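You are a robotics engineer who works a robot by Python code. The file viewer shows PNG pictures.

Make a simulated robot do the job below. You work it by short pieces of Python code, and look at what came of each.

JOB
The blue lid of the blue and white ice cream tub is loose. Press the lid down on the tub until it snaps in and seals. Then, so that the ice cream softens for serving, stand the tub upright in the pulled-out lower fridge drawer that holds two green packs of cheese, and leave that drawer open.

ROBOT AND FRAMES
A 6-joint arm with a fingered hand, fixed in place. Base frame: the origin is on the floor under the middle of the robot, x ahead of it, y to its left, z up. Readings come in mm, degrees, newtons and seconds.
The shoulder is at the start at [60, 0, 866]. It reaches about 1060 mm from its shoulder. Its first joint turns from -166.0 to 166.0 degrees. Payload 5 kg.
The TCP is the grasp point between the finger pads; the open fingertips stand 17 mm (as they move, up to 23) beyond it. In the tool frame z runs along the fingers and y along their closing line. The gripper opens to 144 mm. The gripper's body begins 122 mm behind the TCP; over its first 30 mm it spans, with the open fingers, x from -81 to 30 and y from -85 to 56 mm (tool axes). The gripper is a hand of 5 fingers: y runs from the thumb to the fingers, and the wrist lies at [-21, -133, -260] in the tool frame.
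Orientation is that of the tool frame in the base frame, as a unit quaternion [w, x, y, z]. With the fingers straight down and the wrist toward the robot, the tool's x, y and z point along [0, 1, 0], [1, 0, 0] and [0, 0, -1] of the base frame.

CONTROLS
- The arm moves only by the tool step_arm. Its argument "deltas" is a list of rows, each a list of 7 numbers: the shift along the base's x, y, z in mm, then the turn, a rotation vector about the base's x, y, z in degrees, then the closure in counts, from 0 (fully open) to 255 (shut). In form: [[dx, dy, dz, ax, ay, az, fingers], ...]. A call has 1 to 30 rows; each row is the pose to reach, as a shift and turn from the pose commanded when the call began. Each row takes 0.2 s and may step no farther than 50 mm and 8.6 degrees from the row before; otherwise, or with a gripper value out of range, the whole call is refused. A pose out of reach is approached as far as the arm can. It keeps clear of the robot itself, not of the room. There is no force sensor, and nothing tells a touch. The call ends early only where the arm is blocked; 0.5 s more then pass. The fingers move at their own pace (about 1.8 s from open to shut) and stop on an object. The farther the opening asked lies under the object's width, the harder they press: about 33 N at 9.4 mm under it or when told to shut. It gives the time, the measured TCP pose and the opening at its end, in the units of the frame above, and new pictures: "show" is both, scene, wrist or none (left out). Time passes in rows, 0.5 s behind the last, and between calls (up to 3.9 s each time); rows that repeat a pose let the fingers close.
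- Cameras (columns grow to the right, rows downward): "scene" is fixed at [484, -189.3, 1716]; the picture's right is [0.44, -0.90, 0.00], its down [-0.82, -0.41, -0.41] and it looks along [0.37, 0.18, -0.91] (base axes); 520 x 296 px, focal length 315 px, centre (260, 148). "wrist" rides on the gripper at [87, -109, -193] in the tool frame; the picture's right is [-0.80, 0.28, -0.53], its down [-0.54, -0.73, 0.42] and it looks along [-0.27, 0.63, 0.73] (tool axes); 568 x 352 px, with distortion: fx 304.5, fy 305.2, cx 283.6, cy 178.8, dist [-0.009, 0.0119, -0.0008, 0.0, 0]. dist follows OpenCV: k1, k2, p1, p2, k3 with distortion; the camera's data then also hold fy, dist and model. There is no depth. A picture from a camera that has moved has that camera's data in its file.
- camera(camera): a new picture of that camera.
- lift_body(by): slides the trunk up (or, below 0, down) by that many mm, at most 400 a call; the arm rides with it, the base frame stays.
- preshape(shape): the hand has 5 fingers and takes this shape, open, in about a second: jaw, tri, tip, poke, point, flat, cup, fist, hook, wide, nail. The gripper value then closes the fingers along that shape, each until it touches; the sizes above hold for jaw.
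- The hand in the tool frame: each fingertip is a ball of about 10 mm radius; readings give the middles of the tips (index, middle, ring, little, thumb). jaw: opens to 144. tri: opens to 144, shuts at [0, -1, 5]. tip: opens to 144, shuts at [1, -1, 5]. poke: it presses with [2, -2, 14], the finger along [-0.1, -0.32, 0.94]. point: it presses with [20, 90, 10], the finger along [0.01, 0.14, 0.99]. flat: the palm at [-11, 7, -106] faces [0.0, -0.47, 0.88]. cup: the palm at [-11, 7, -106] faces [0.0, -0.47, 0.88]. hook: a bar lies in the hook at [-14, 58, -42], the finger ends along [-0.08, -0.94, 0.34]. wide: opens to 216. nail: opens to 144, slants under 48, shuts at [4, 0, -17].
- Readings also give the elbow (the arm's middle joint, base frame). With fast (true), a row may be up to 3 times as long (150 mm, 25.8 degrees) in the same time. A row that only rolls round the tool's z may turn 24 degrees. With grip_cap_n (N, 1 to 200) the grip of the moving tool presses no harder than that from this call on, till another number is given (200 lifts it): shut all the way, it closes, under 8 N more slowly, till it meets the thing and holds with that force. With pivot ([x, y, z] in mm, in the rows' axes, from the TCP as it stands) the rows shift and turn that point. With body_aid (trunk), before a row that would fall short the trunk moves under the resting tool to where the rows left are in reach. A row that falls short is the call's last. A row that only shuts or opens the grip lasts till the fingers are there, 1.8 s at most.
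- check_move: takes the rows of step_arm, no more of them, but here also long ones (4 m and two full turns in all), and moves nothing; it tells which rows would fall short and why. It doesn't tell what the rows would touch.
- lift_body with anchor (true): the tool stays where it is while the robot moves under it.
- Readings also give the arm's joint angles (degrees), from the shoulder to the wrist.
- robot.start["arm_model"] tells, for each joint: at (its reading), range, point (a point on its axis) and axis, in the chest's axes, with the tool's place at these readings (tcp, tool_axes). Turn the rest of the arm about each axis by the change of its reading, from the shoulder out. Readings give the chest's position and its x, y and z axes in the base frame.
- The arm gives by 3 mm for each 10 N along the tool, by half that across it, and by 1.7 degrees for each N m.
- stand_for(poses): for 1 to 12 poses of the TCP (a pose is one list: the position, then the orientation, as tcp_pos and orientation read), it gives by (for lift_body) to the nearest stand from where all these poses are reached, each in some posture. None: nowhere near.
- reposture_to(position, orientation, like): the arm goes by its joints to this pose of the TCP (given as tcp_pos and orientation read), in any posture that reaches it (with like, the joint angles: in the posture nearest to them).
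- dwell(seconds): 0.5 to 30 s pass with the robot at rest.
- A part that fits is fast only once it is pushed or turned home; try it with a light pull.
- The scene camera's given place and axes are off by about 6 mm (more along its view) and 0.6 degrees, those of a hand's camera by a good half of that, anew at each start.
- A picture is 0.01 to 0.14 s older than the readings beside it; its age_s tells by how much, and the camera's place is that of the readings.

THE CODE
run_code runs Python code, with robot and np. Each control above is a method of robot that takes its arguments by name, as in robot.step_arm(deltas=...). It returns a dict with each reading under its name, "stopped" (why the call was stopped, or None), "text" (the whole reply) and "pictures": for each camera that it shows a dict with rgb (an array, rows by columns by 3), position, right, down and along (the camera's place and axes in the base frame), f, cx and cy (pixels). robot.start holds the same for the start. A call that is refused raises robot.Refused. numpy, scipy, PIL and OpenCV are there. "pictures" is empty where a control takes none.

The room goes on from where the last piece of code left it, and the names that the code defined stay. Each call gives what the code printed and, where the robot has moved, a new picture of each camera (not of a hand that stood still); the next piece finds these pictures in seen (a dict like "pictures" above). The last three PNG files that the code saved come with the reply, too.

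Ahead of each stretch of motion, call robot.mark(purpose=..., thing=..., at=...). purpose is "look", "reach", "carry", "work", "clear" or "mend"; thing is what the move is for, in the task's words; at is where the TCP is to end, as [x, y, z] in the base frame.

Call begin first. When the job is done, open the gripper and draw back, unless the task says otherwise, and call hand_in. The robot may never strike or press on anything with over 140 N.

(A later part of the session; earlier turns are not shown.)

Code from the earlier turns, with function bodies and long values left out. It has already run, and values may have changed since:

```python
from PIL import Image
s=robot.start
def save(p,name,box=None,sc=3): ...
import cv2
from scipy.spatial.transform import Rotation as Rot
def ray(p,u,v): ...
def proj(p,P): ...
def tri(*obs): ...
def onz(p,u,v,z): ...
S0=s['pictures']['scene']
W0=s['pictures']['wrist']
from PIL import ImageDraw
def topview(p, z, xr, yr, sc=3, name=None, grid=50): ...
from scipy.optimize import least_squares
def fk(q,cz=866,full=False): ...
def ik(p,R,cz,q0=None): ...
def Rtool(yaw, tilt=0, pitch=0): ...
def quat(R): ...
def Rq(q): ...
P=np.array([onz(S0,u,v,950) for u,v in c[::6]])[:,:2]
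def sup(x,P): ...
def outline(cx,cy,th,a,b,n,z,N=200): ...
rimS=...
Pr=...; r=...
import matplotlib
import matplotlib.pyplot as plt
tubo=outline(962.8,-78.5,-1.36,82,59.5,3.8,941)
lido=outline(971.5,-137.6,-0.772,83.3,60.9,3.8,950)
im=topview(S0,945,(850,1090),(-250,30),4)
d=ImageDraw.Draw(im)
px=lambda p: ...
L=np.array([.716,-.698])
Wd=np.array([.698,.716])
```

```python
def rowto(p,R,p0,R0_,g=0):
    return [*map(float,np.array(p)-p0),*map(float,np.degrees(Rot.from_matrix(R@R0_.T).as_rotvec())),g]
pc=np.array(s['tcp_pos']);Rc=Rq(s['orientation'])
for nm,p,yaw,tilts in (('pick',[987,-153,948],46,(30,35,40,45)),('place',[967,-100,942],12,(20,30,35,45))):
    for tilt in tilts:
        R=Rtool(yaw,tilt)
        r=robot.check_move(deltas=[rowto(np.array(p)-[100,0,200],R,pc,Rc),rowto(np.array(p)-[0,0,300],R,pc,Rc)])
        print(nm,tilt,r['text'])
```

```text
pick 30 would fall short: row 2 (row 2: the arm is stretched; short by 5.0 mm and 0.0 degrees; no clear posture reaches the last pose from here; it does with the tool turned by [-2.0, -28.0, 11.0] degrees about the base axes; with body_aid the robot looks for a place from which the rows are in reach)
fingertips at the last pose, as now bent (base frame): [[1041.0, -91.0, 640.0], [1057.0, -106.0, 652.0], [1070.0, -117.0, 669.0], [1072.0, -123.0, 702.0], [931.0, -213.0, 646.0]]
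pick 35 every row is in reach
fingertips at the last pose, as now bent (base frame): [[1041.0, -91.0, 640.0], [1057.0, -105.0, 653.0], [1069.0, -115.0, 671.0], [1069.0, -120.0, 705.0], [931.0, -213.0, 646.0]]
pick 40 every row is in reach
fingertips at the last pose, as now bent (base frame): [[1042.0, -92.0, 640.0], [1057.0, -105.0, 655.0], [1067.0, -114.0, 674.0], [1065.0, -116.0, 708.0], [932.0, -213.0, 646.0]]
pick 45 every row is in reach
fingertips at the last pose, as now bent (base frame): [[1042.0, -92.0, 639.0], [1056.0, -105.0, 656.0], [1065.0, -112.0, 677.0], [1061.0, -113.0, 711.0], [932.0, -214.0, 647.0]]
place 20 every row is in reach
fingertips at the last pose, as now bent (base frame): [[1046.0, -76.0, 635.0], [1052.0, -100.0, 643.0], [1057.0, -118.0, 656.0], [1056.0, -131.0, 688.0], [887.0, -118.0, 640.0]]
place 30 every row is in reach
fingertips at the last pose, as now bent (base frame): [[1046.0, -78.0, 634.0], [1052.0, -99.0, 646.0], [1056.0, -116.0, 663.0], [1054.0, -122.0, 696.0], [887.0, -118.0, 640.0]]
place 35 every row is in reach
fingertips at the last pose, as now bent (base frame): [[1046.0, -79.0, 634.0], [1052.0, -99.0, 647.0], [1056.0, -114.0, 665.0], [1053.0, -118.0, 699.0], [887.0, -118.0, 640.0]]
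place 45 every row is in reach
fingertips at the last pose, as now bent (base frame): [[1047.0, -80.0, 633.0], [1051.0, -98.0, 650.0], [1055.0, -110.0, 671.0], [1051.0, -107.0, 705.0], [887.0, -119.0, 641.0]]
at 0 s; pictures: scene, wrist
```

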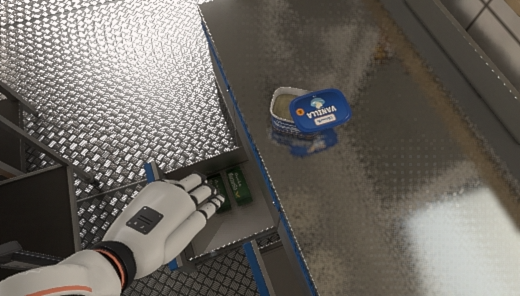

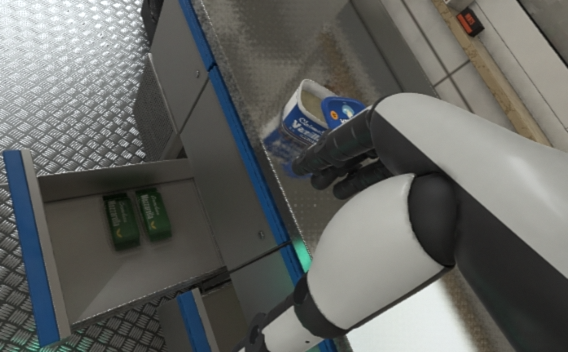

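```python
from scipy.spatial.transform import Slerp
Rs=Rq(s['orientation']);ps=np.array(s['tcp_pos'])
camT=Rs.T@(W0['position']-ps);camR=Rs.T@np.stack([W0['right'],W0['down'],W0['along']],1)
print(camT,camR.T)
def vcam(p,R):
    c=dict(W0);c['position']=np.array(p)+R@camT;M=R@camR;c['right'],c['down'],c['along']=M.T;return c
def preview(cands,name,outs):
    ims=[]
    for p,R in cands:
        im=Image.fromarray(np.asarray(W0['rgb']).astype(np.uint8));d=ImageDraw.Draw(im);c=vcam(p,R)
        for o,col in zip(outs,('red','cyan','yellow','lime')): d.line([tuple(x) for x in proj(c,o)],fill=col,width=2)
        d.text((5,5),str(p),fill='red');ims.append(im)
    W=Image.new('RGB',(568*3,352*((len(ims)+2)//3)))
    for i,im in enumerate(ims): W.paste(im,(568*(i%3),352*(i//3)))
    W.save(name)
cands=[([750,-100,1120],Rtool(20,15)),([850,-150,1090],Rtool(25,20)),([880,-160,1080],Rtool(30,20)),([920,-160,1060],Rtool(40,32)),([960,-150,1030],Rtool(46,38)),([987,-153,950],Rtool(46,38))]
preview(cands,'p.png',[tubo,lido])
q=ik(ps,Rs,1166)[0];print(q)
pp,RR=ps,Rs
for p,R in cands+[([975,-130,985],Rtool(30,38)),([967,-100,942],Rtool(12,38))]:
    sl=Slerp([0,1],Rot.from_matrix([RR,R]))
    for t in np.linspace(0,1,8)[1:]:
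        q,e=ik(np.array(pp)*(1-t)+np.array(p)*t,sl(t).as_matrix(),1166,q)
    print(p,q,e);pp,RR=p,R
```

```text
[  89.60459258 -107.54695249 -192.7       ] [[-0.79690134  0.28214682 -0.5342    ]
 [-0.54064408 -0.72753231  0.4223    ]
 [-0.26957007  0.62533993  0.7323    ]]
[  3.6 -19.8   0.  133.2  -4.3  34.6 -15.8]
[750, -100, 1120] [ 10.5  20.4   0.   89.9   4.6  36.5 -54.3] 0.0
[850, -150, 1090] [ 12.6  38.6   0.   67.4   5.2  39.9 -64.3] 0.0
[880, -160, 1080] [ 14.   46.    0.   56.5   8.2  46.1 -74. ] 0.0
[920, -160, 1060] [ 12.7  49.1   0.   56.8  16.7  35.6 -89.9] 0.0
[960, -150, 1030] [  11.7   56.2    0.    50.7   24.2   31.7 -101.7] 0.0
[987, -153, 950] [  11.5   68.9    0.    38.9   25.2   30.7 -102.2] 0.0
[975, -130, 985] [  5.7  61.9   0.   46.7 -14.   23.9 -48.7] 0.0
[967, -100, 942] [ -1.   69.7   0.   38.5 -53.4  37.3  -4.2] 0.0
at 0 s; pictures: p.png
```

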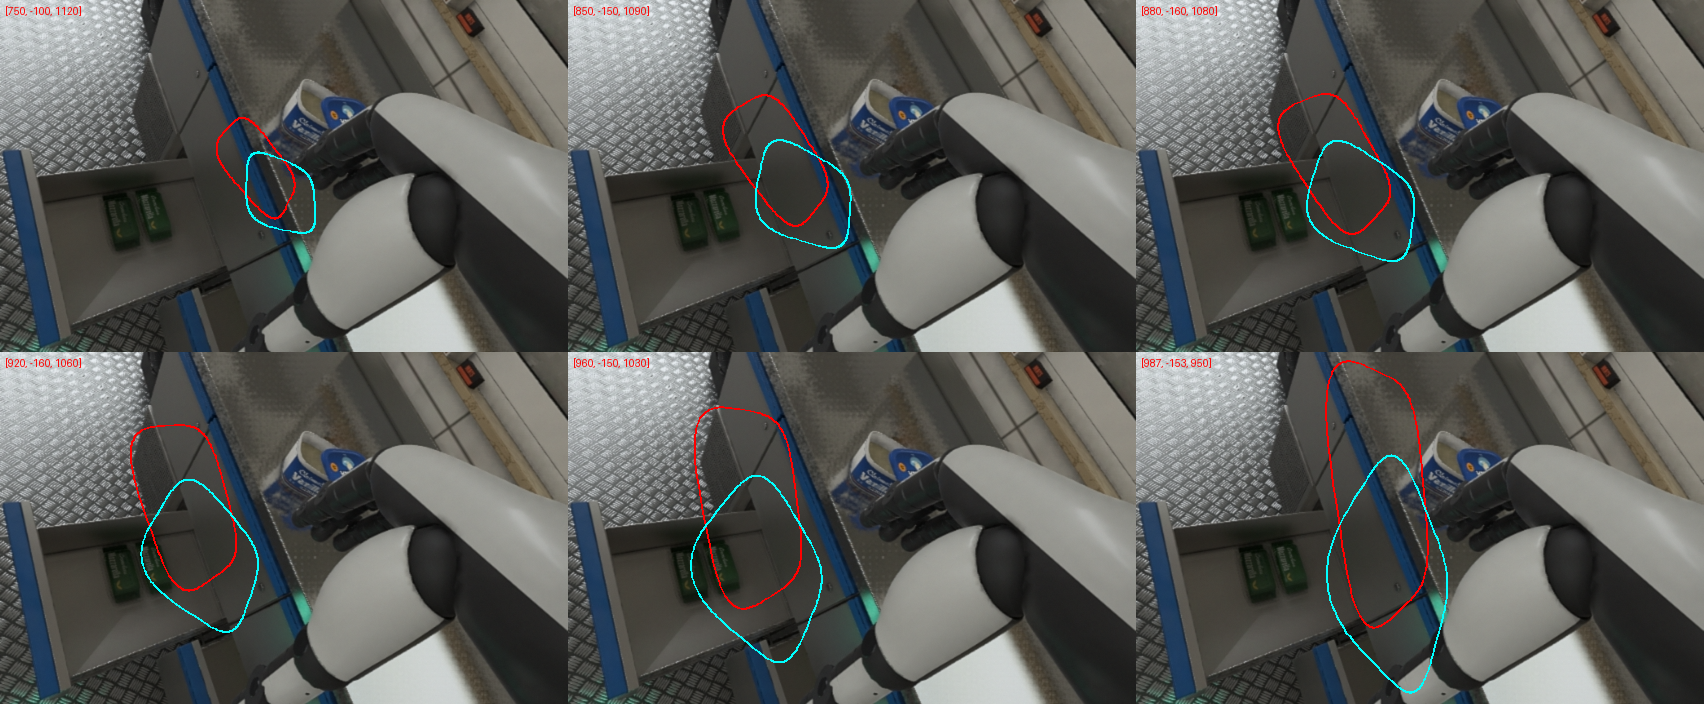

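```python
cur={'p':ps.copy(),'R':Rs.copy(),'g':0,'last':s}
LOG=[]
def upd(r):
    cur['last']=r;cur['p']=np.array(r['tcp_pos'],float);cur['R']=Rq(r['orientation']);LOG.append(r);return r
def rep(r):
    for k in('stopped','clock','tcp_pos','orientation','gripper_width','fingertips','joint angles','chest position'): print(' ',k,r.get(k))
def path(wps,g=None,v=40,w=7,base=None,hold=0,nmin=2):
    """smooth rows through waypoints [(p,R),...], eased at both ends"""
    p0,Rb=base if base else (cur['p'],cur['R'])
    Ps=np.array([p0]+[np.array(p,float) for p,_ in wps]);Rs_=Rot.from_matrix([Rb]+[R for _,R in wps])
    seg=np.maximum(np.maximum(np.linalg.norm(np.diff(Ps,axis=0),axis=1)/v,np.degrees((Rs_[1:]*Rs_[:-1].inv()).magnitude())/w),1e-3)
    T=np.r_[0,np.cumsum(seg)];n=max(nmin,int(np.ceil(T[-1]*1.25+0.5)))
    u=np.linspace(0,1,n+1)[1:];a=0.2
    e=np.where(u<a,u*u/(2*a),np.where(u>1-a,1-a-(1-u)**2/(2*a),u-a/2))/(1-a)
    ts=np.clip(e*T[-1],0,T[-1]);sl=Slerp(T,Rs_)
    from scipy.interpolate import PchipInterpolator
    f=PchipInterpolator(T,Ps)
    g0=cur['g'];g1=g0 if g is None else g
    rows=[rowto(f(t),sl(t).as_matrix(),p0,Rb,int(round(g0+(g1-g0)*(i+1)/n))) for i,t in enumerate(ts)]
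    return rows+[rows[-1]]*hold
def go(wps,g=None,show='both',**kw):
    ex={k:kw.pop(k) for k in('grip_cap_n','body_aid') if k in kw}
    rows=path(wps,g,**kw);r=robot.step_arm(deltas=rows,show=show,**ex)
    cur['g']=rows[-1][6];upd(r);print(len(rows),'rows');rep(r);return r
robot.mark(purpose='reach',thing='blue lid',at=[987,-153,950])
r=upd(robot.preshape(shape='tip'));rep(r)
r=upd(robot.lift_body(by=300,anchor=True));rep(r)
r1=go([([880,-160,1080],Rtool(30,20))])
W1=r1['pictures']['wrist'];S1=r1['pictures']['scene']
save(W1,'w.png',sc=3);save(S1,'s.png',sc=3)
```

```text
stopped None
  clock 0.9
  tcp_pos [501.2, 1.8, 1124.6]
  orientation [0.0, 0.707, 0.707, 0.0]
  gripper_width 139.8
  fingertips [[2.0, 76.7, 5.8], [-13.1, -4.7, -60.1], [-37.0, -10.6, -76.3], [-51.8, -12.6, -81.0], [0.1, -82.2, 3.4]]
  joint angles [3.5, -17.0, 0.0, 88.1, -22.6, 85.4, -28.1]
  chest position [-0.2, -0.3, 866.0]
  stopped None
  clock 6.1
  tcp_pos [501.4, 1.6, 1123.8]
  orientation [0.0, 0.707, 0.707, 0.0]
  gripper_width 139.8
  fingertips [[2.0, 76.7, 5.8], [-12.3, -6.2, -67.3], [-35.5, -9.9, -78.1], [-51.0, -10.6, -87.2], [0.1, -82.2, 3.4]]
  joint angles [3.6, -19.8, 0.0, 133.0, -4.6, 34.6, -15.4]
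  chest position [0.4, 0.4, 1165.0]
14 rows
  stopped None
  clock 9.3
  tcp_pos [880.0, -158.6, 1082.5]
  orientation [0.15, 0.494, 0.852, -0.087]
  gripper_width 139.8
  fingertips [[2.0, 76.7, 5.8], [-12.3, -6.2, -67.3], [-35.5, -9.9, -78.1], [-50.3, -12.7, -86.8], [0.1, -82.2, 3.4]]
  joint angles [13.9, 45.2, 0.0, 57.2, 8.0, 46.0, -73.5]
  chest position [1.0, -1.4, 1164.0]
at 9 s; pictures: scene, wrist, w.png, s.png
```

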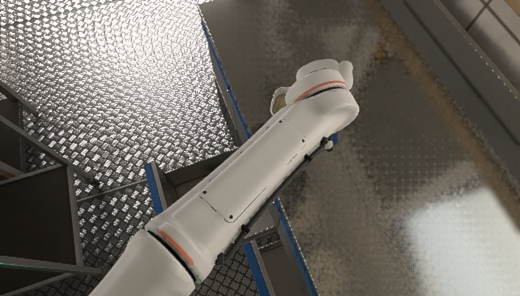

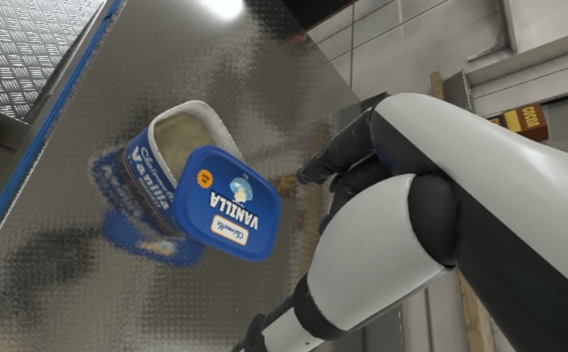

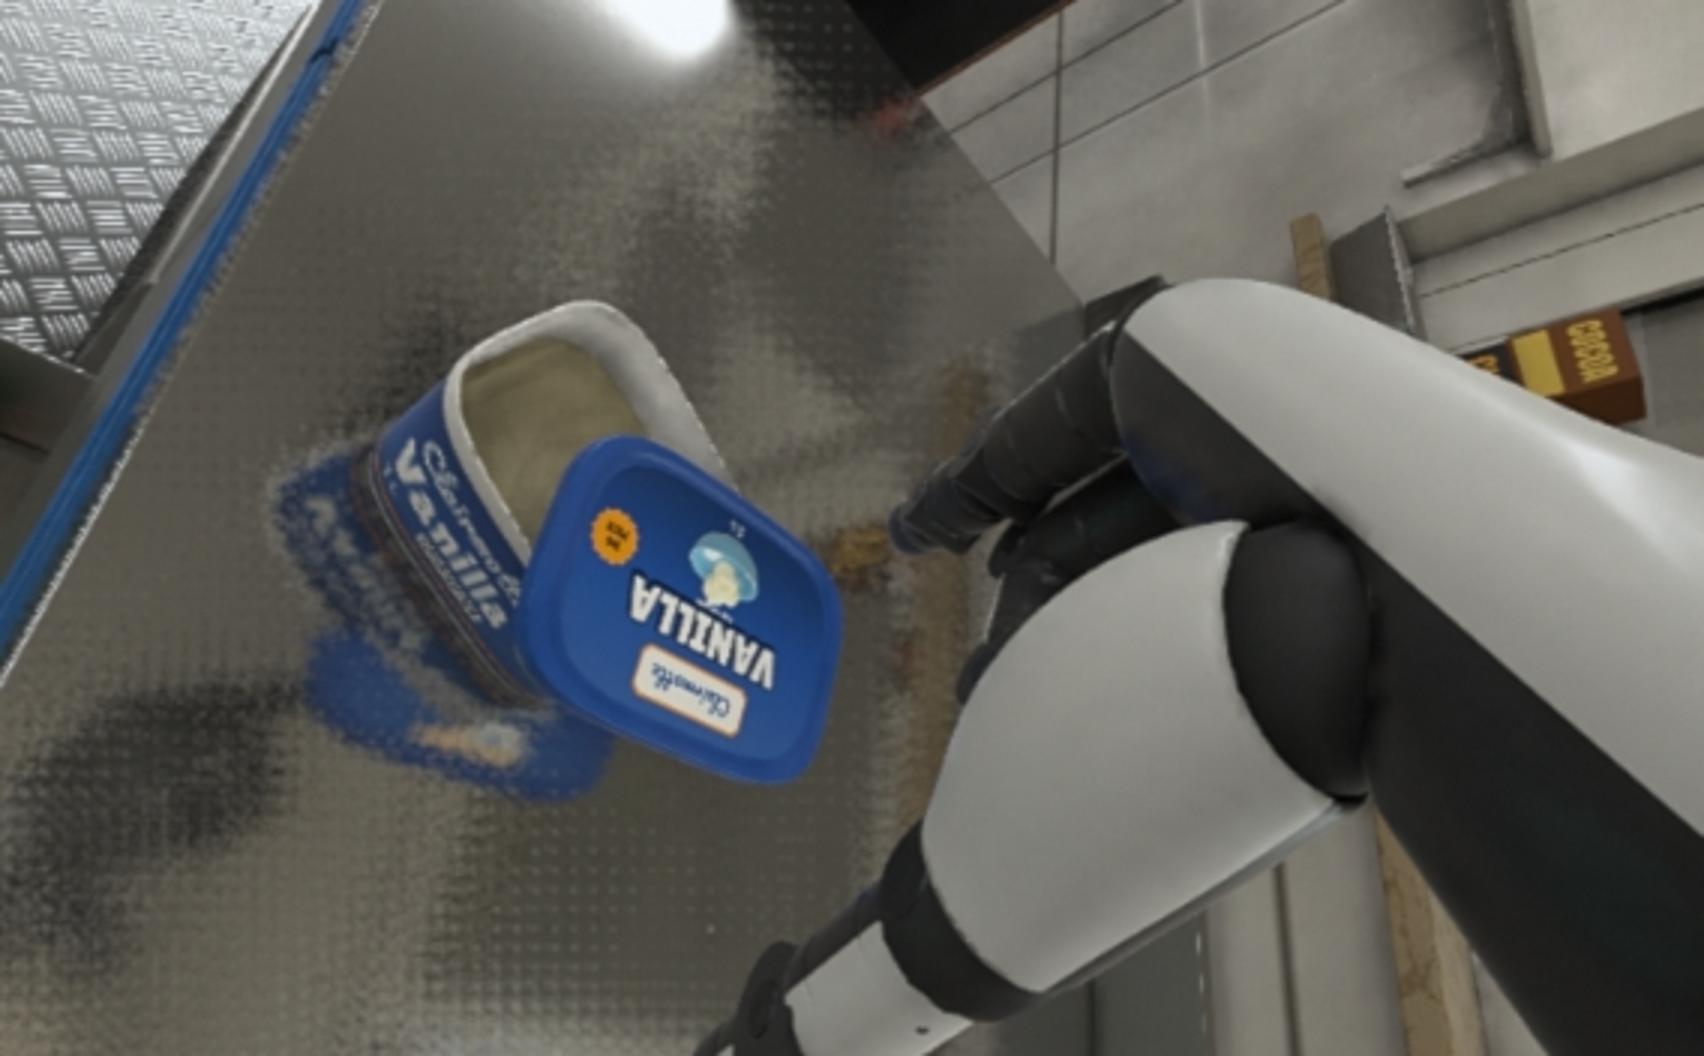

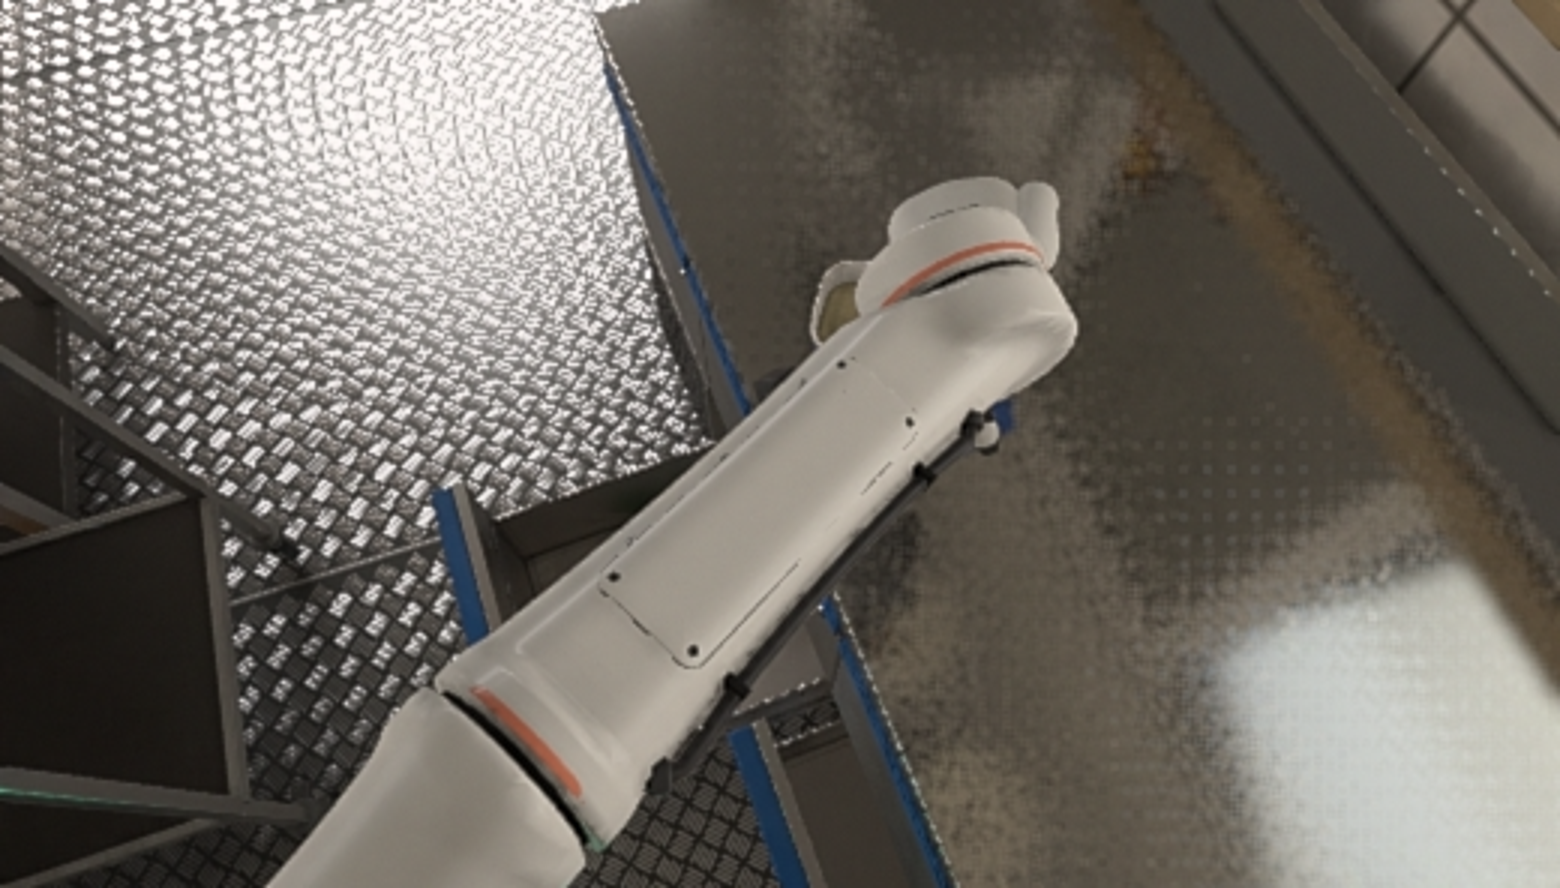

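```python
W1b=seen['wrist'];print(W1['position'],W1b['position'],W1['along'],W1b['along'])
W1=W1b
def blob(p,uv,rad,fn):
    a=np.asarray(p['rgb']).astype(float);H,Wd_=a.shape[:2];V,U=np.mgrid[:H,:Wd_]
    w=np.clip(fn(a),0,None)*(((U+.5-uv[0])**2+(V+.5-uv[1])**2)<rad**2)
    return ((w*U).sum()/w.sum()+.5,(w*V).sum()/w.sum()+.5)
org=lambda a:np.clip(a[...,0]-a[...,2],0,60)
st=[(S0,*blob(S0,(300,112),6,org)),(W0,*blob(W0,(333.7,115),7,org)),(W1,*blob(W1,(205,179),13,org))]
print([x[1:] for x in st]);print(tri(*st),tri(st[0],st[2]),tri(st[1],st[2]))
save(W1,'w.png',box=(100,85,300,280),sc=7)
a=topview(S0,953,(850,1090),(-250,30),3);b=topview(W1,953,(850,1090),(-250,30),3)
im=Image.new('RGB',(a.width*2,a.height));im.paste(a,(0,0));im.paste(b,(a.width,0));im.save('t.png')
```

```text
[ 711.9  -83.6 1234.8] [ 711.9  -83.6 1234.8] [ 0.7927 -0.1252 -0.5966] [ 0.7927 -0.1252 -0.5966]
[(np.float64(300.2011041009464), np.float64(111.99526813880126)), (np.float64(334.17585914297837), np.float64(115.14828171404328)), (np.float64(204.91697810998397), np.float64(178.8122568835329))]
(array([936.5, -94.1, 956.3]), [np.float64(4.2), np.float64(4.9), np.float64(4.0)]) (array([920.7, -94. , 982.3]), [np.float64(0.9), np.float64(0.9)]) (array([946.4, -98.4, 947. ]), [np.float64(3.0), np.float64(3.0)])
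at 9 s; pictures: w.png, t.png
```

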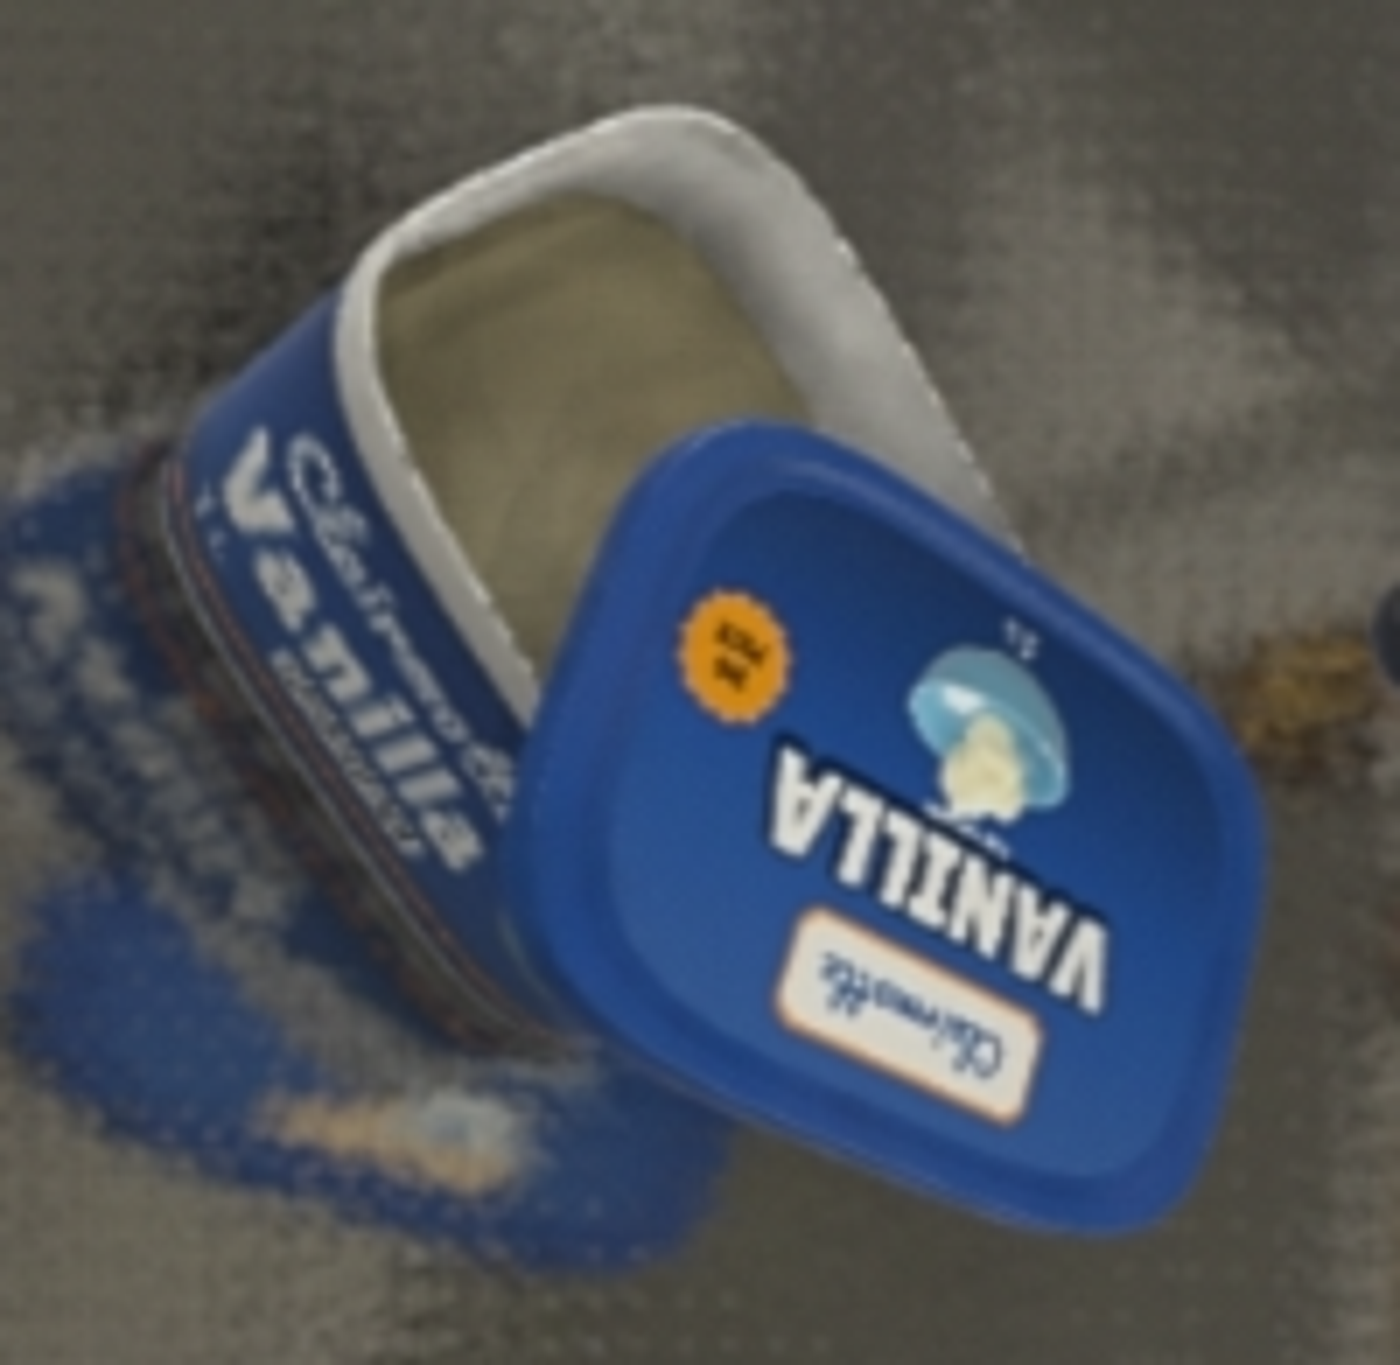

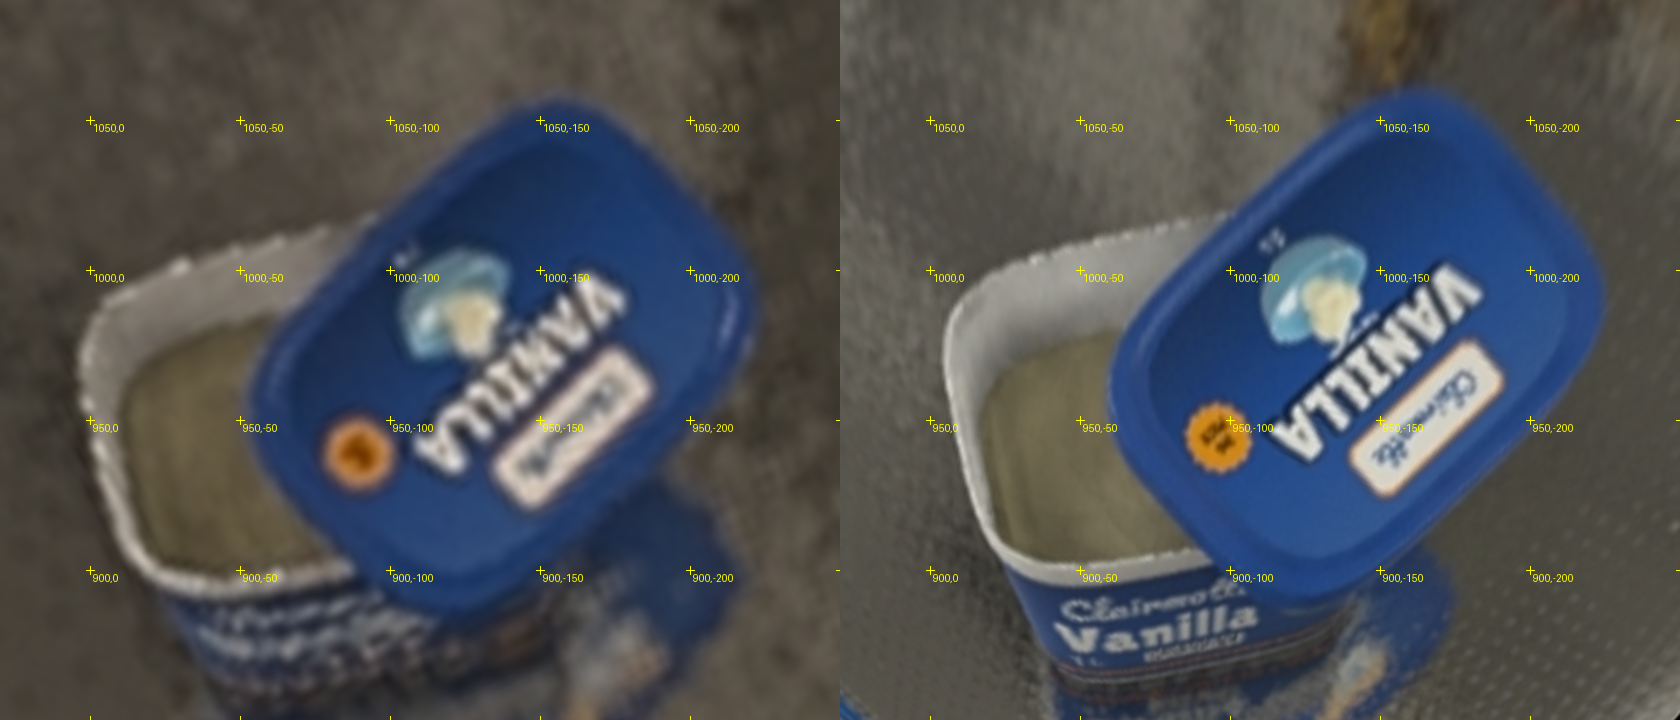

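```python
r2=go([([975,-152,1015],Rtool(46,38))])
W2=r2['pictures']['wrist'];S2=r2['pictures']['scene']
save(W2,'w.png',box=(80,20,380,352),sc=4.5);save(S2,'s.png',box=(220,40,420,200),sc=6)
```

```text
5 rows
  stopped None
  clock 11.5
  tcp_pos [975.9, -154.7, 1014.0]
  orientation [0.302, 0.354, 0.877, -0.12]
  gripper_width 139.8
  fingertips [[2.0, 76.7, 5.8], [-12.3, -6.2, -67.3], [-35.5, -9.9, -78.1], [-50.3, -12.7, -86.8], [0.1, -82.2, 3.4]]
  joint angles [11.8, 60.5, 0.0, 44.9, 22.9, 33.1, -100.9]
  chest position [1.3, -1.3, 1164.0]
at 12 s; pictures: scene, wrist, w.png, s.png
```

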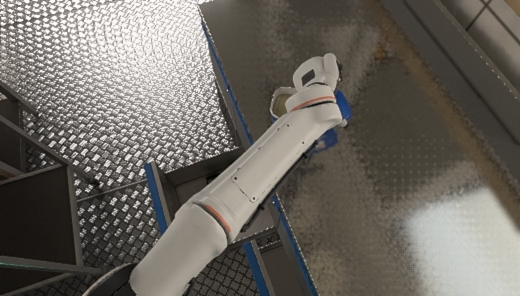

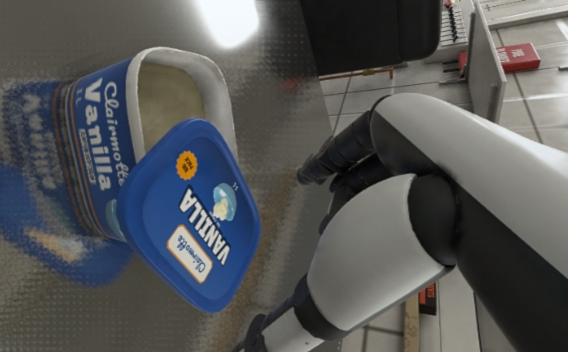

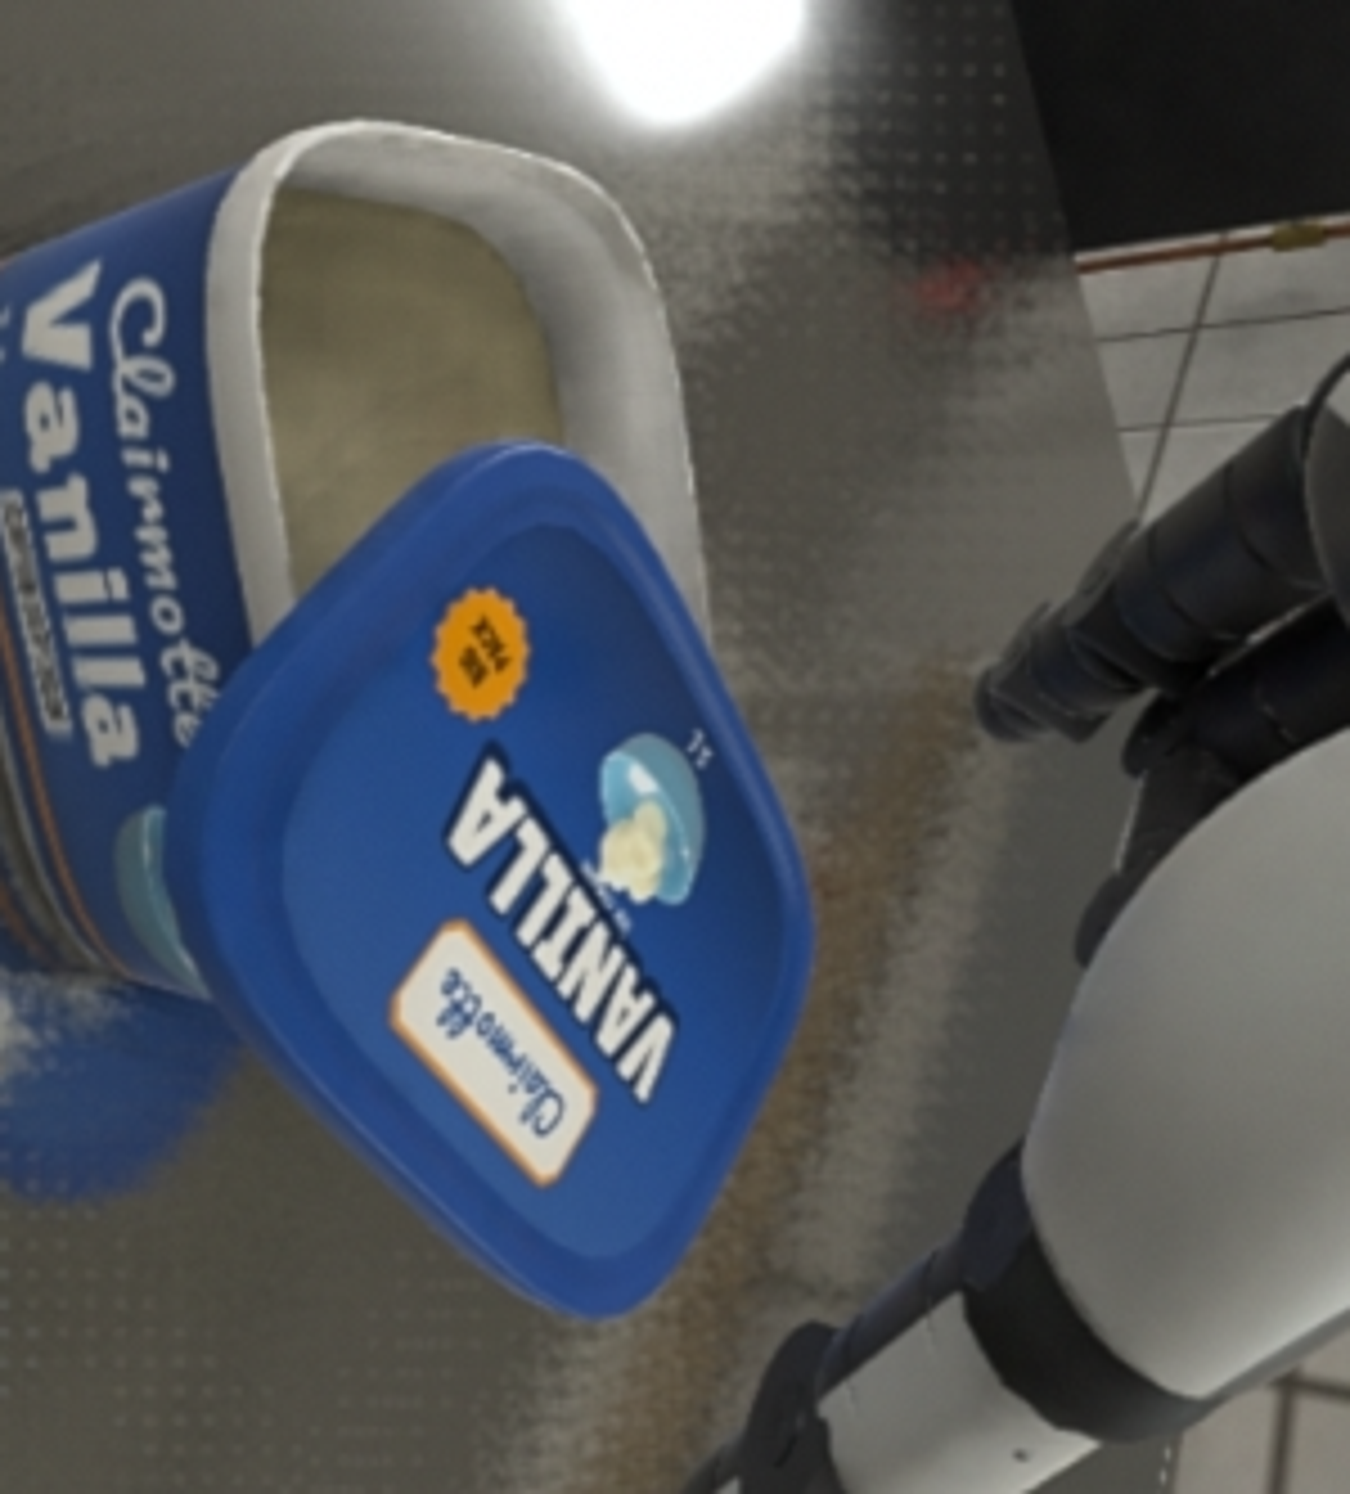

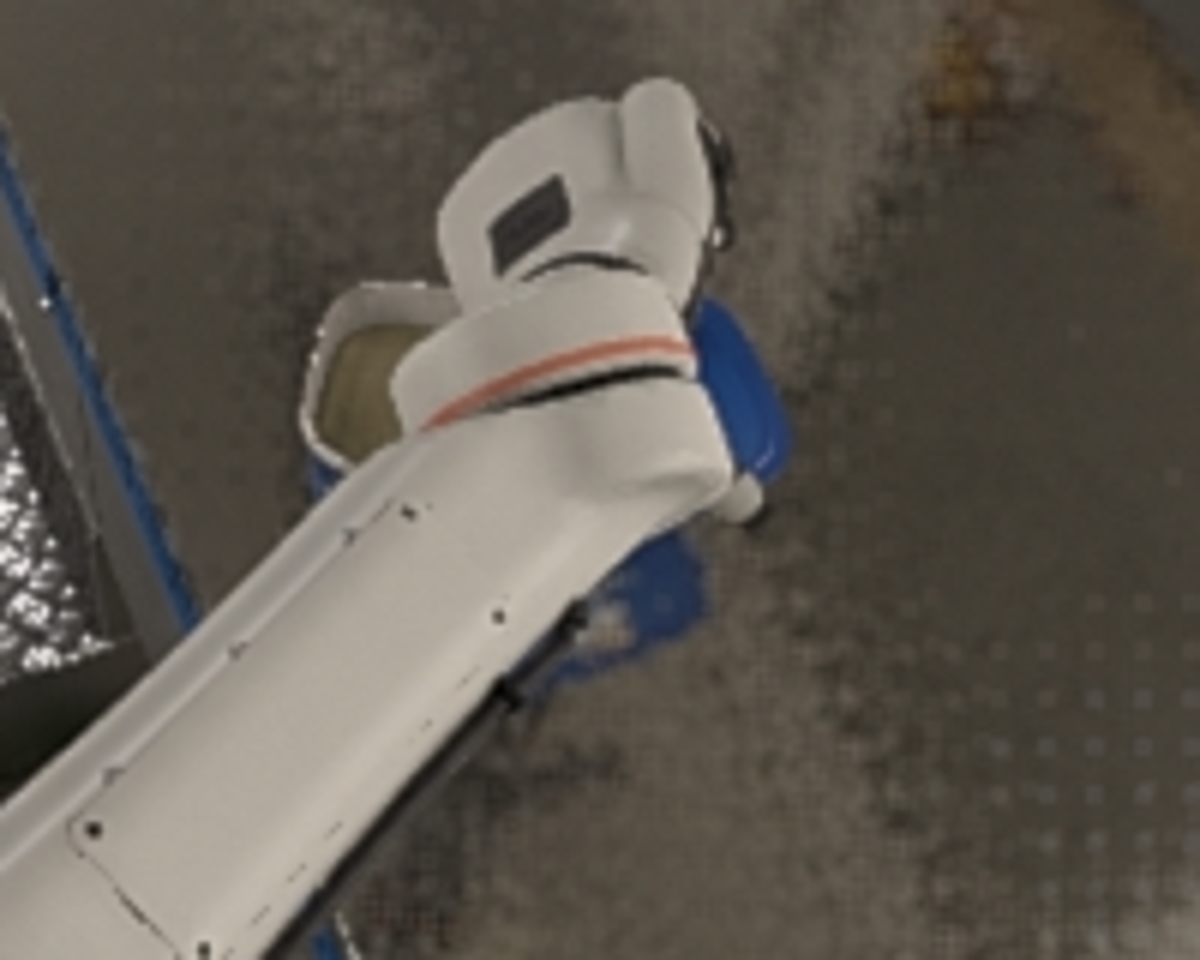

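```python
W2=seen['wrist']
def patch(p,c,e1,e2,h,sc=3):
    g=np.arange(-h,h+1e-6,1/sc);A,B=np.meshgrid(g,g)
    Pw=np.array(c)+A.reshape(-1,1)*e1+B.reshape(-1,1)*e2
    uv=proj(p,Pw)-.5
    return cv2.remap(np.asarray(p['rgb']).astype(np.float32),uv[:,0].reshape(A.shape).astype(np.float32),uv[:,1].reshape(A.shape).astype(np.float32),cv2.INTER_CUBIC)
def match(pa,ca,pb,cb,e1,e2,h=12,srch=14,blur=1.0,sc=3):
    A=cv2.GaussianBlur(patch(pa,ca,e1,e2,h),(0,0),blur*sc);B=cv2.GaussianBlur(patch(pb,cb,e1,e2,h+srch),(0,0),.5*sc)
    m=cv2.matchTemplate(B,A,cv2.TM_CCOEFF_NORMED);_,mx,_,(i,j)=cv2.minMaxLoc(m)
    di=dj=0
    if 0<i<m.shape[1]-1 and 0<j<m.shape[0]-1:
        di=.5*(m[j,i-1]-m[j,i+1])/(m[j,i-1]-2*m[j,i]+m[j,i+1]);dj=.5*(m[j-1,i]-m[j+1,i])/(m[j-1,i]-2*m[j,i]+m[j+1,i])
    Pw=np.array(cb)+((i+di)/sc-srch)*e1+((j+dj)/sc-srch)*e2
    return proj(pb,Pw)[0],mx
ex,ey,ez=np.eye(3)
lidpts={'sticker':(944,-96),'bowl':(993,-128),'A':(949,-123),'V':(992,-172),'lab1':(937,-152),'lab2':(963,-179),'IL':(970,-147)}
views={'S0':S0,'W0':W0,'W1':W1,'W2':W2}
OBS={}
for k,(x,y) in lidpts.items():
    c=np.array([x,y,953.]);OBS[k]={'W1':proj(W1,c)[0]}
    for vn in('S0','W0','W2'):
        if vn=='W0' and k not in('sticker','bowl'):continue
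        uv,mx=match(W1,c,views[vn],c,ex,ey,h=11,blur={'S0':1.2,'W0':1.2,'W2':.5}[vn]);print(k,vn,uv.round(2),round(mx,2),end='; ')
        if mx>.8:OBS[k][vn]=uv
    print(tri((W1,*OBS[k]['W1']),(W2,*OBS[k]['W2'])))
# tub wall print
Lt=np.array([.21,-.978,0]);Nt=np.array([-.978,-.21,0])
tp={'tV':(100+245/7,85+480/7),'tn':(100+335/7,85+660/7),'ta':(100+440/7,85+830/7),'tC':(100+320/7,85+490/7)}
for k,uv in tp.items():
    o,d=ray(W1,*uv);c0=np.array([965,-82,920])+Nt*55;c=o+d*((c0-o)@Nt)/(d@Nt);OBS[k]={'W1':np.array(uv)}
    for vn in('W0','W2'):
        if vn=='W0' and k not in('tV','tC'):continue
        uv2,mx=match(W1,c,views[vn],c,Lt,ez,h=11,blur=.6);print(k,vn,uv2.round(2),round(mx,2),end='; ')
        if mx>.75:OBS[k][vn]=uv2
    print(tri(*[(views[v],*u) for v,u in OBS[k].items()]))
c=vcam([0,0,0],np.eye(3));print('tips',proj(c,np.array(r2['fingertips'])))
im=Image.fromarray(np.asarray(W2['rgb']).astype(np.uint8)).crop((280,150,340,210)).resize((900,900),Image.BICUBIC);d=ImageDraw.Draw(im)
u,v=(proj(c,np.array(r2['fingertips'][0]))[0]-[280,150])*15;rr=304.5*10/np.linalg.norm(np.array(r2['fingertips'][0])-camT)*15
d.ellipse([u-rr,v-rr,u+rr,v+rr],outline='red');im.save('p.png')
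```

```text
sticker S0 [300.17 112.07] 0.9; sticker W0 [334.18 115.27] 0.89; sticker W2 [187.14 165.28] 0.98; (array([939.9, -94.3, 956.9]), [np.float64(1.7), np.float64(1.7)])
bowl S0 [317.49 102.79] 0.98; bowl W0 [348.06 111.02] 0.97; bowl W2 [225.04 202.8 ] 0.99; (array([ 994.4, -126.4,  951.2]), [np.float64(1.8), np.float64(1.8)])
A S0 [310.04 114.15] 0.97; A W2 [191.36 200.87] 0.98; (array([ 949.8, -121.4,  951.5]), [np.float64(1.8), np.float64(1.8)])
V S0 [332.45 108.48] 0.97; V W2 [223.48 251.93] 0.98; (array([1002.1, -173.4,  943.2]), [np.float64(1.7), np.float64(1.7)])
lab1 S0 [318.48 121.62] 0.96; lab1 W2 [179.69 241.91] 0.98; (array([ 944.5, -152.6,  943.8]), [np.float64(1.7), np.float64(1.7)])
lab2 S0 [331.52 117.81] 0.95; lab2 W2 [202.28 268.3 ] 0.98; (array([ 975.3, -181.8,  939.8]), [np.float64(1.7), np.float64(1.7)])
IL S0 [321.03 111.46] 0.93; IL W2 [208.36 227.9 ] 0.98; (array([ 975.6, -146.5,  946.9]), [np.float64(1.8), np.float64(1.8)])
tV W0 [295.33 123.42] 0.68; tV W2 [92.77 87.92] 0.93; (array([898.7, -42.4, 913.8]), [np.float64(0.8), np.float64(0.8)])
tn W2 [ 95.43 134.06] 0.96; (array([899.7, -73.1, 914.9]), [np.float64(1.1), np.float64(1.1)])
ta W2 [102.26 179.84] 0.97; (array([ 907.8, -104.3,  909.7]), [np.float64(1.5), np.float64(1.5)])
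tC W0 [302.7  120.87] 0.72; tC W2 [110.78  94.66] 0.89; (array([899.5, -48.7, 930.5]), [np.float64(1.0), np.float64(1.0)])
tips [[300.48393572 175.73199649]
 [354.89301969 236.05398245]
 [395.90942509 255.45511054]
 [425.76615719 268.31819028]
 [240.12940982 365.66466862]]
at 12 s; pictures: p.png
```

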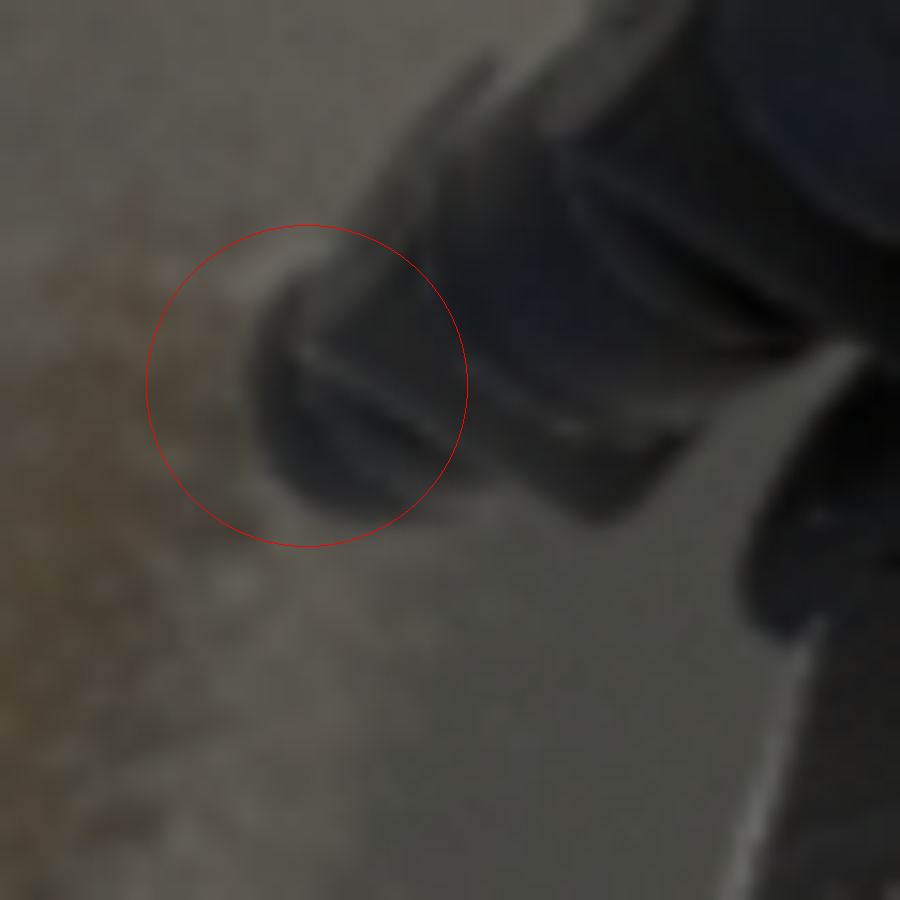

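```python
RD={'W0':s,'W1':r1,'W2':r2}
for vn,r in RD.items():
    R=Rq(r['orientation']);p=np.array(r['tcp_pos']);c=views[vn]
    M=R.T@np.stack([c['right'],c['down'],c['along']],1)
    pf,Rf=fk(np.array(r['joint angles']),0);ch=np.array(r['chest position']);CA=np.array(r['chest axes']).T
    pf=CA@(pf+[0,0,1.3])+ch;Rf=CA@Rf
    print(vn,(R.T@(c['position']-p)).round(1),np.degrees(Rot.from_matrix(M@camR.T).as_rotvec()).round(2),'fk diff',(pf-p).round(1),np.degrees(Rot.from_matrix(Rf@R.T).as_rotvec()).round(2),r['chest axes'])
def adj(c,dt,dr):
    M=np.stack([c['right'],c['down'],c['along']],1);o=dict(c)
    o['position']=np.array(c['position'])+M@dt;M2=M@Rot.from_rotvec(np.radians(dr)).as_matrix();o['right'],o['down'],o['along']=M2.T;return o
def bundle(OBS,views,flat=None,sp=0.6,sr=0.12,verbose=True):
    ks=[k for k in OBS if len(OBS[k])>1];wn=[v for v in views if v[0]=='W']
    X0=np.array([tri(*[(views[v],*u) for v,u in OBS[k].items()])[0] for k in ks])
    def cams(x):
        C={v:adj(views[v],x[6:9],x[9:12]) for v in views if v[0]=='S'}
        for i,v in enumerate(wn): e=x[12+6*i:18+6*i];C[v]=adj(views[v],x[0:3]+e[:3],x[3:6]+e[3:])
        return C
    n0=12+6*len(wn)
    def res(x):
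        C=cams(x);X=x[n0:].reshape(-1,3);out=[x[0:3]/2.2,x[3:6]/.25,x[6:9]/[3.5,3.5,6],x[9:12]/.4,x[12:n0]/np.tile([sp]*3+[sr]*3,len(wn))]
        for k,P_ in zip(ks,X):
            for v,u in OBS[k].items(): out.append((proj(C[v],P_)[0]-u)/.3)
        if flat:
            z=np.array([X[ks.index(k),2] for k in flat]);out.append((z-z.mean())/.3)
        return np.concatenate(out)
    r=least_squares(res,np.r_[np.zeros(n0),X0.ravel()],loss='soft_l1',f_scale=2)
    cov=np.linalg.inv(r.jac.T@r.jac);sd=np.sqrt(np.diag(cov))
    if verbose:
        print('cost',round(r.cost,1),'he',r.x[:6].round(2),'scene',r.x[6:12].round(2));print(r.x[12:n0].reshape(-1,6).round(2))
        for i,k in enumerate(ks): print('  ',k,r.x[n0+3*i:n0+3*i+3].round(1),sd[n0+3*i:n0+3*i+3].round(1))
    return cams(r.x),dict(zip(ks,r.x[n0:].reshape(-1,3))),r.x
C,X,xx=bundle(OBS,views);C,X,xx=bundle(OBS,views,flat=list(lidpts))
```

```text
W0 [  89.6 -107.5 -192.7] [-0.  0. -0.] fk diff [0.6 0.4 0.6] [ 0.1   0.05 -0.18] [[1.0, 0.0, -0.0003], [0.0, 1.0, -0.0004], [0.0003, 0.0004, 1.0]]
W1 [  87.6 -108.6 -193.9] [ 0.02 -0.04 -0.15] fk diff [-1.7 -2.   0.3] [-0.02  0.02 -0.03] [[1.0, 0.0, -0.0017], [0.0, 1.0, 0.0], [0.0017, 0.0, 1.0]]
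W2 [  88.5 -107.4 -193.7] [-0.02 -0.1  -0.17] fk diff [-1.2 -0.1 -0.1] [-0.12 -0.01 -0.05] [[1.0, 0.0, -0.002], [0.0, 1.0, 0.0], [0.002, 0.0, 1.0]]
cost 3.9 he [-3.13  0.06 -0.78  0.35 -0.22 -0.09] scene [ 0.6   0.05 -0.84 -0.02  0.14  0.13]
[[ 0.02 -0.14 -0.04  0.07  0.02 -0.01]
 [-0.29 -0.17 -0.05  0.05 -0.08  0.  ]
 [ 0.07  0.32  0.03 -0.05  0.01 -0.01]]
   sticker [942.6 -91.8 948.1] [2.5 1.9 3.4]
   bowl [ 994.  -123.9  946.1] [2.8 1.9 3.5]
   A [ 949.9 -119.2  945.7] [2.7 1.9 3.6]
   V [ 997.4 -169.8  941.9] [2.9 2.  3.5]
   lab1 [ 939.7 -149.4  943.3] [2.6 2.  3.6]
   lab2 [ 969.  -177.6  940.4] [2.7 2.1 3.5]
   IL [ 972.9 -143.8  943.9] [2.8 2.  3.5]
   tV [907.4 -35.9 891.9] [2.7 2.1 4.5]
   tn [911.  -68.7 889.3] [3.3 2.  5.2]
   ta [ 918.9 -102.6  885.3] [4.  1.9 6.1]
   tC [907.3 -43.  911.4] [2.7 2.  4.2]
cost 13.3 he [-2.97  0.27 -1.42  0.3  -0.18 -0.42] scene [1.29 0.01 3.09 0.05 0.16 0.41]
[[-0.02 -0.08 -0.03  0.04  0.01 -0.  ]
 [-0.18 -0.27 -0.11  0.05 -0.06  0.06]
 [ 0.02  0.38  0.04 -0.04  0.01 -0.15]]
   sticker [945.8 -92.7 944.9] [2.4 1.9 3.3]
   bowl [ 996.  -125.   944.8] [2.7 1.9 3.3]
   A [ 951.1 -120.3  944.8] [2.4 1.9 3.3]
   V [ 995.1 -170.1  944.6] [2.7 2.  3.3]
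   lab1 [ 938.8 -150.3  944.7] [2.4 1.9 3.3]
   lab2 [ 965.5 -177.4  944.6] [2.6 2.  3.3]
   IL [ 972.6 -144.7  944.7] [2.6 1.9 3.3]
   tV [908.4 -36.8 889.5] [2.8 2.1 4.6]
   tn [912.4 -69.9 886.7] [3.4 2.  5.3]
   ta [ 920.2 -104.2  883.4] [4.2 2.  6.3]
   tC [908.1 -43.9 909.5] [2.7 2.1 4.2]
at 12 s; pictures: none, as the robot has not moved
```

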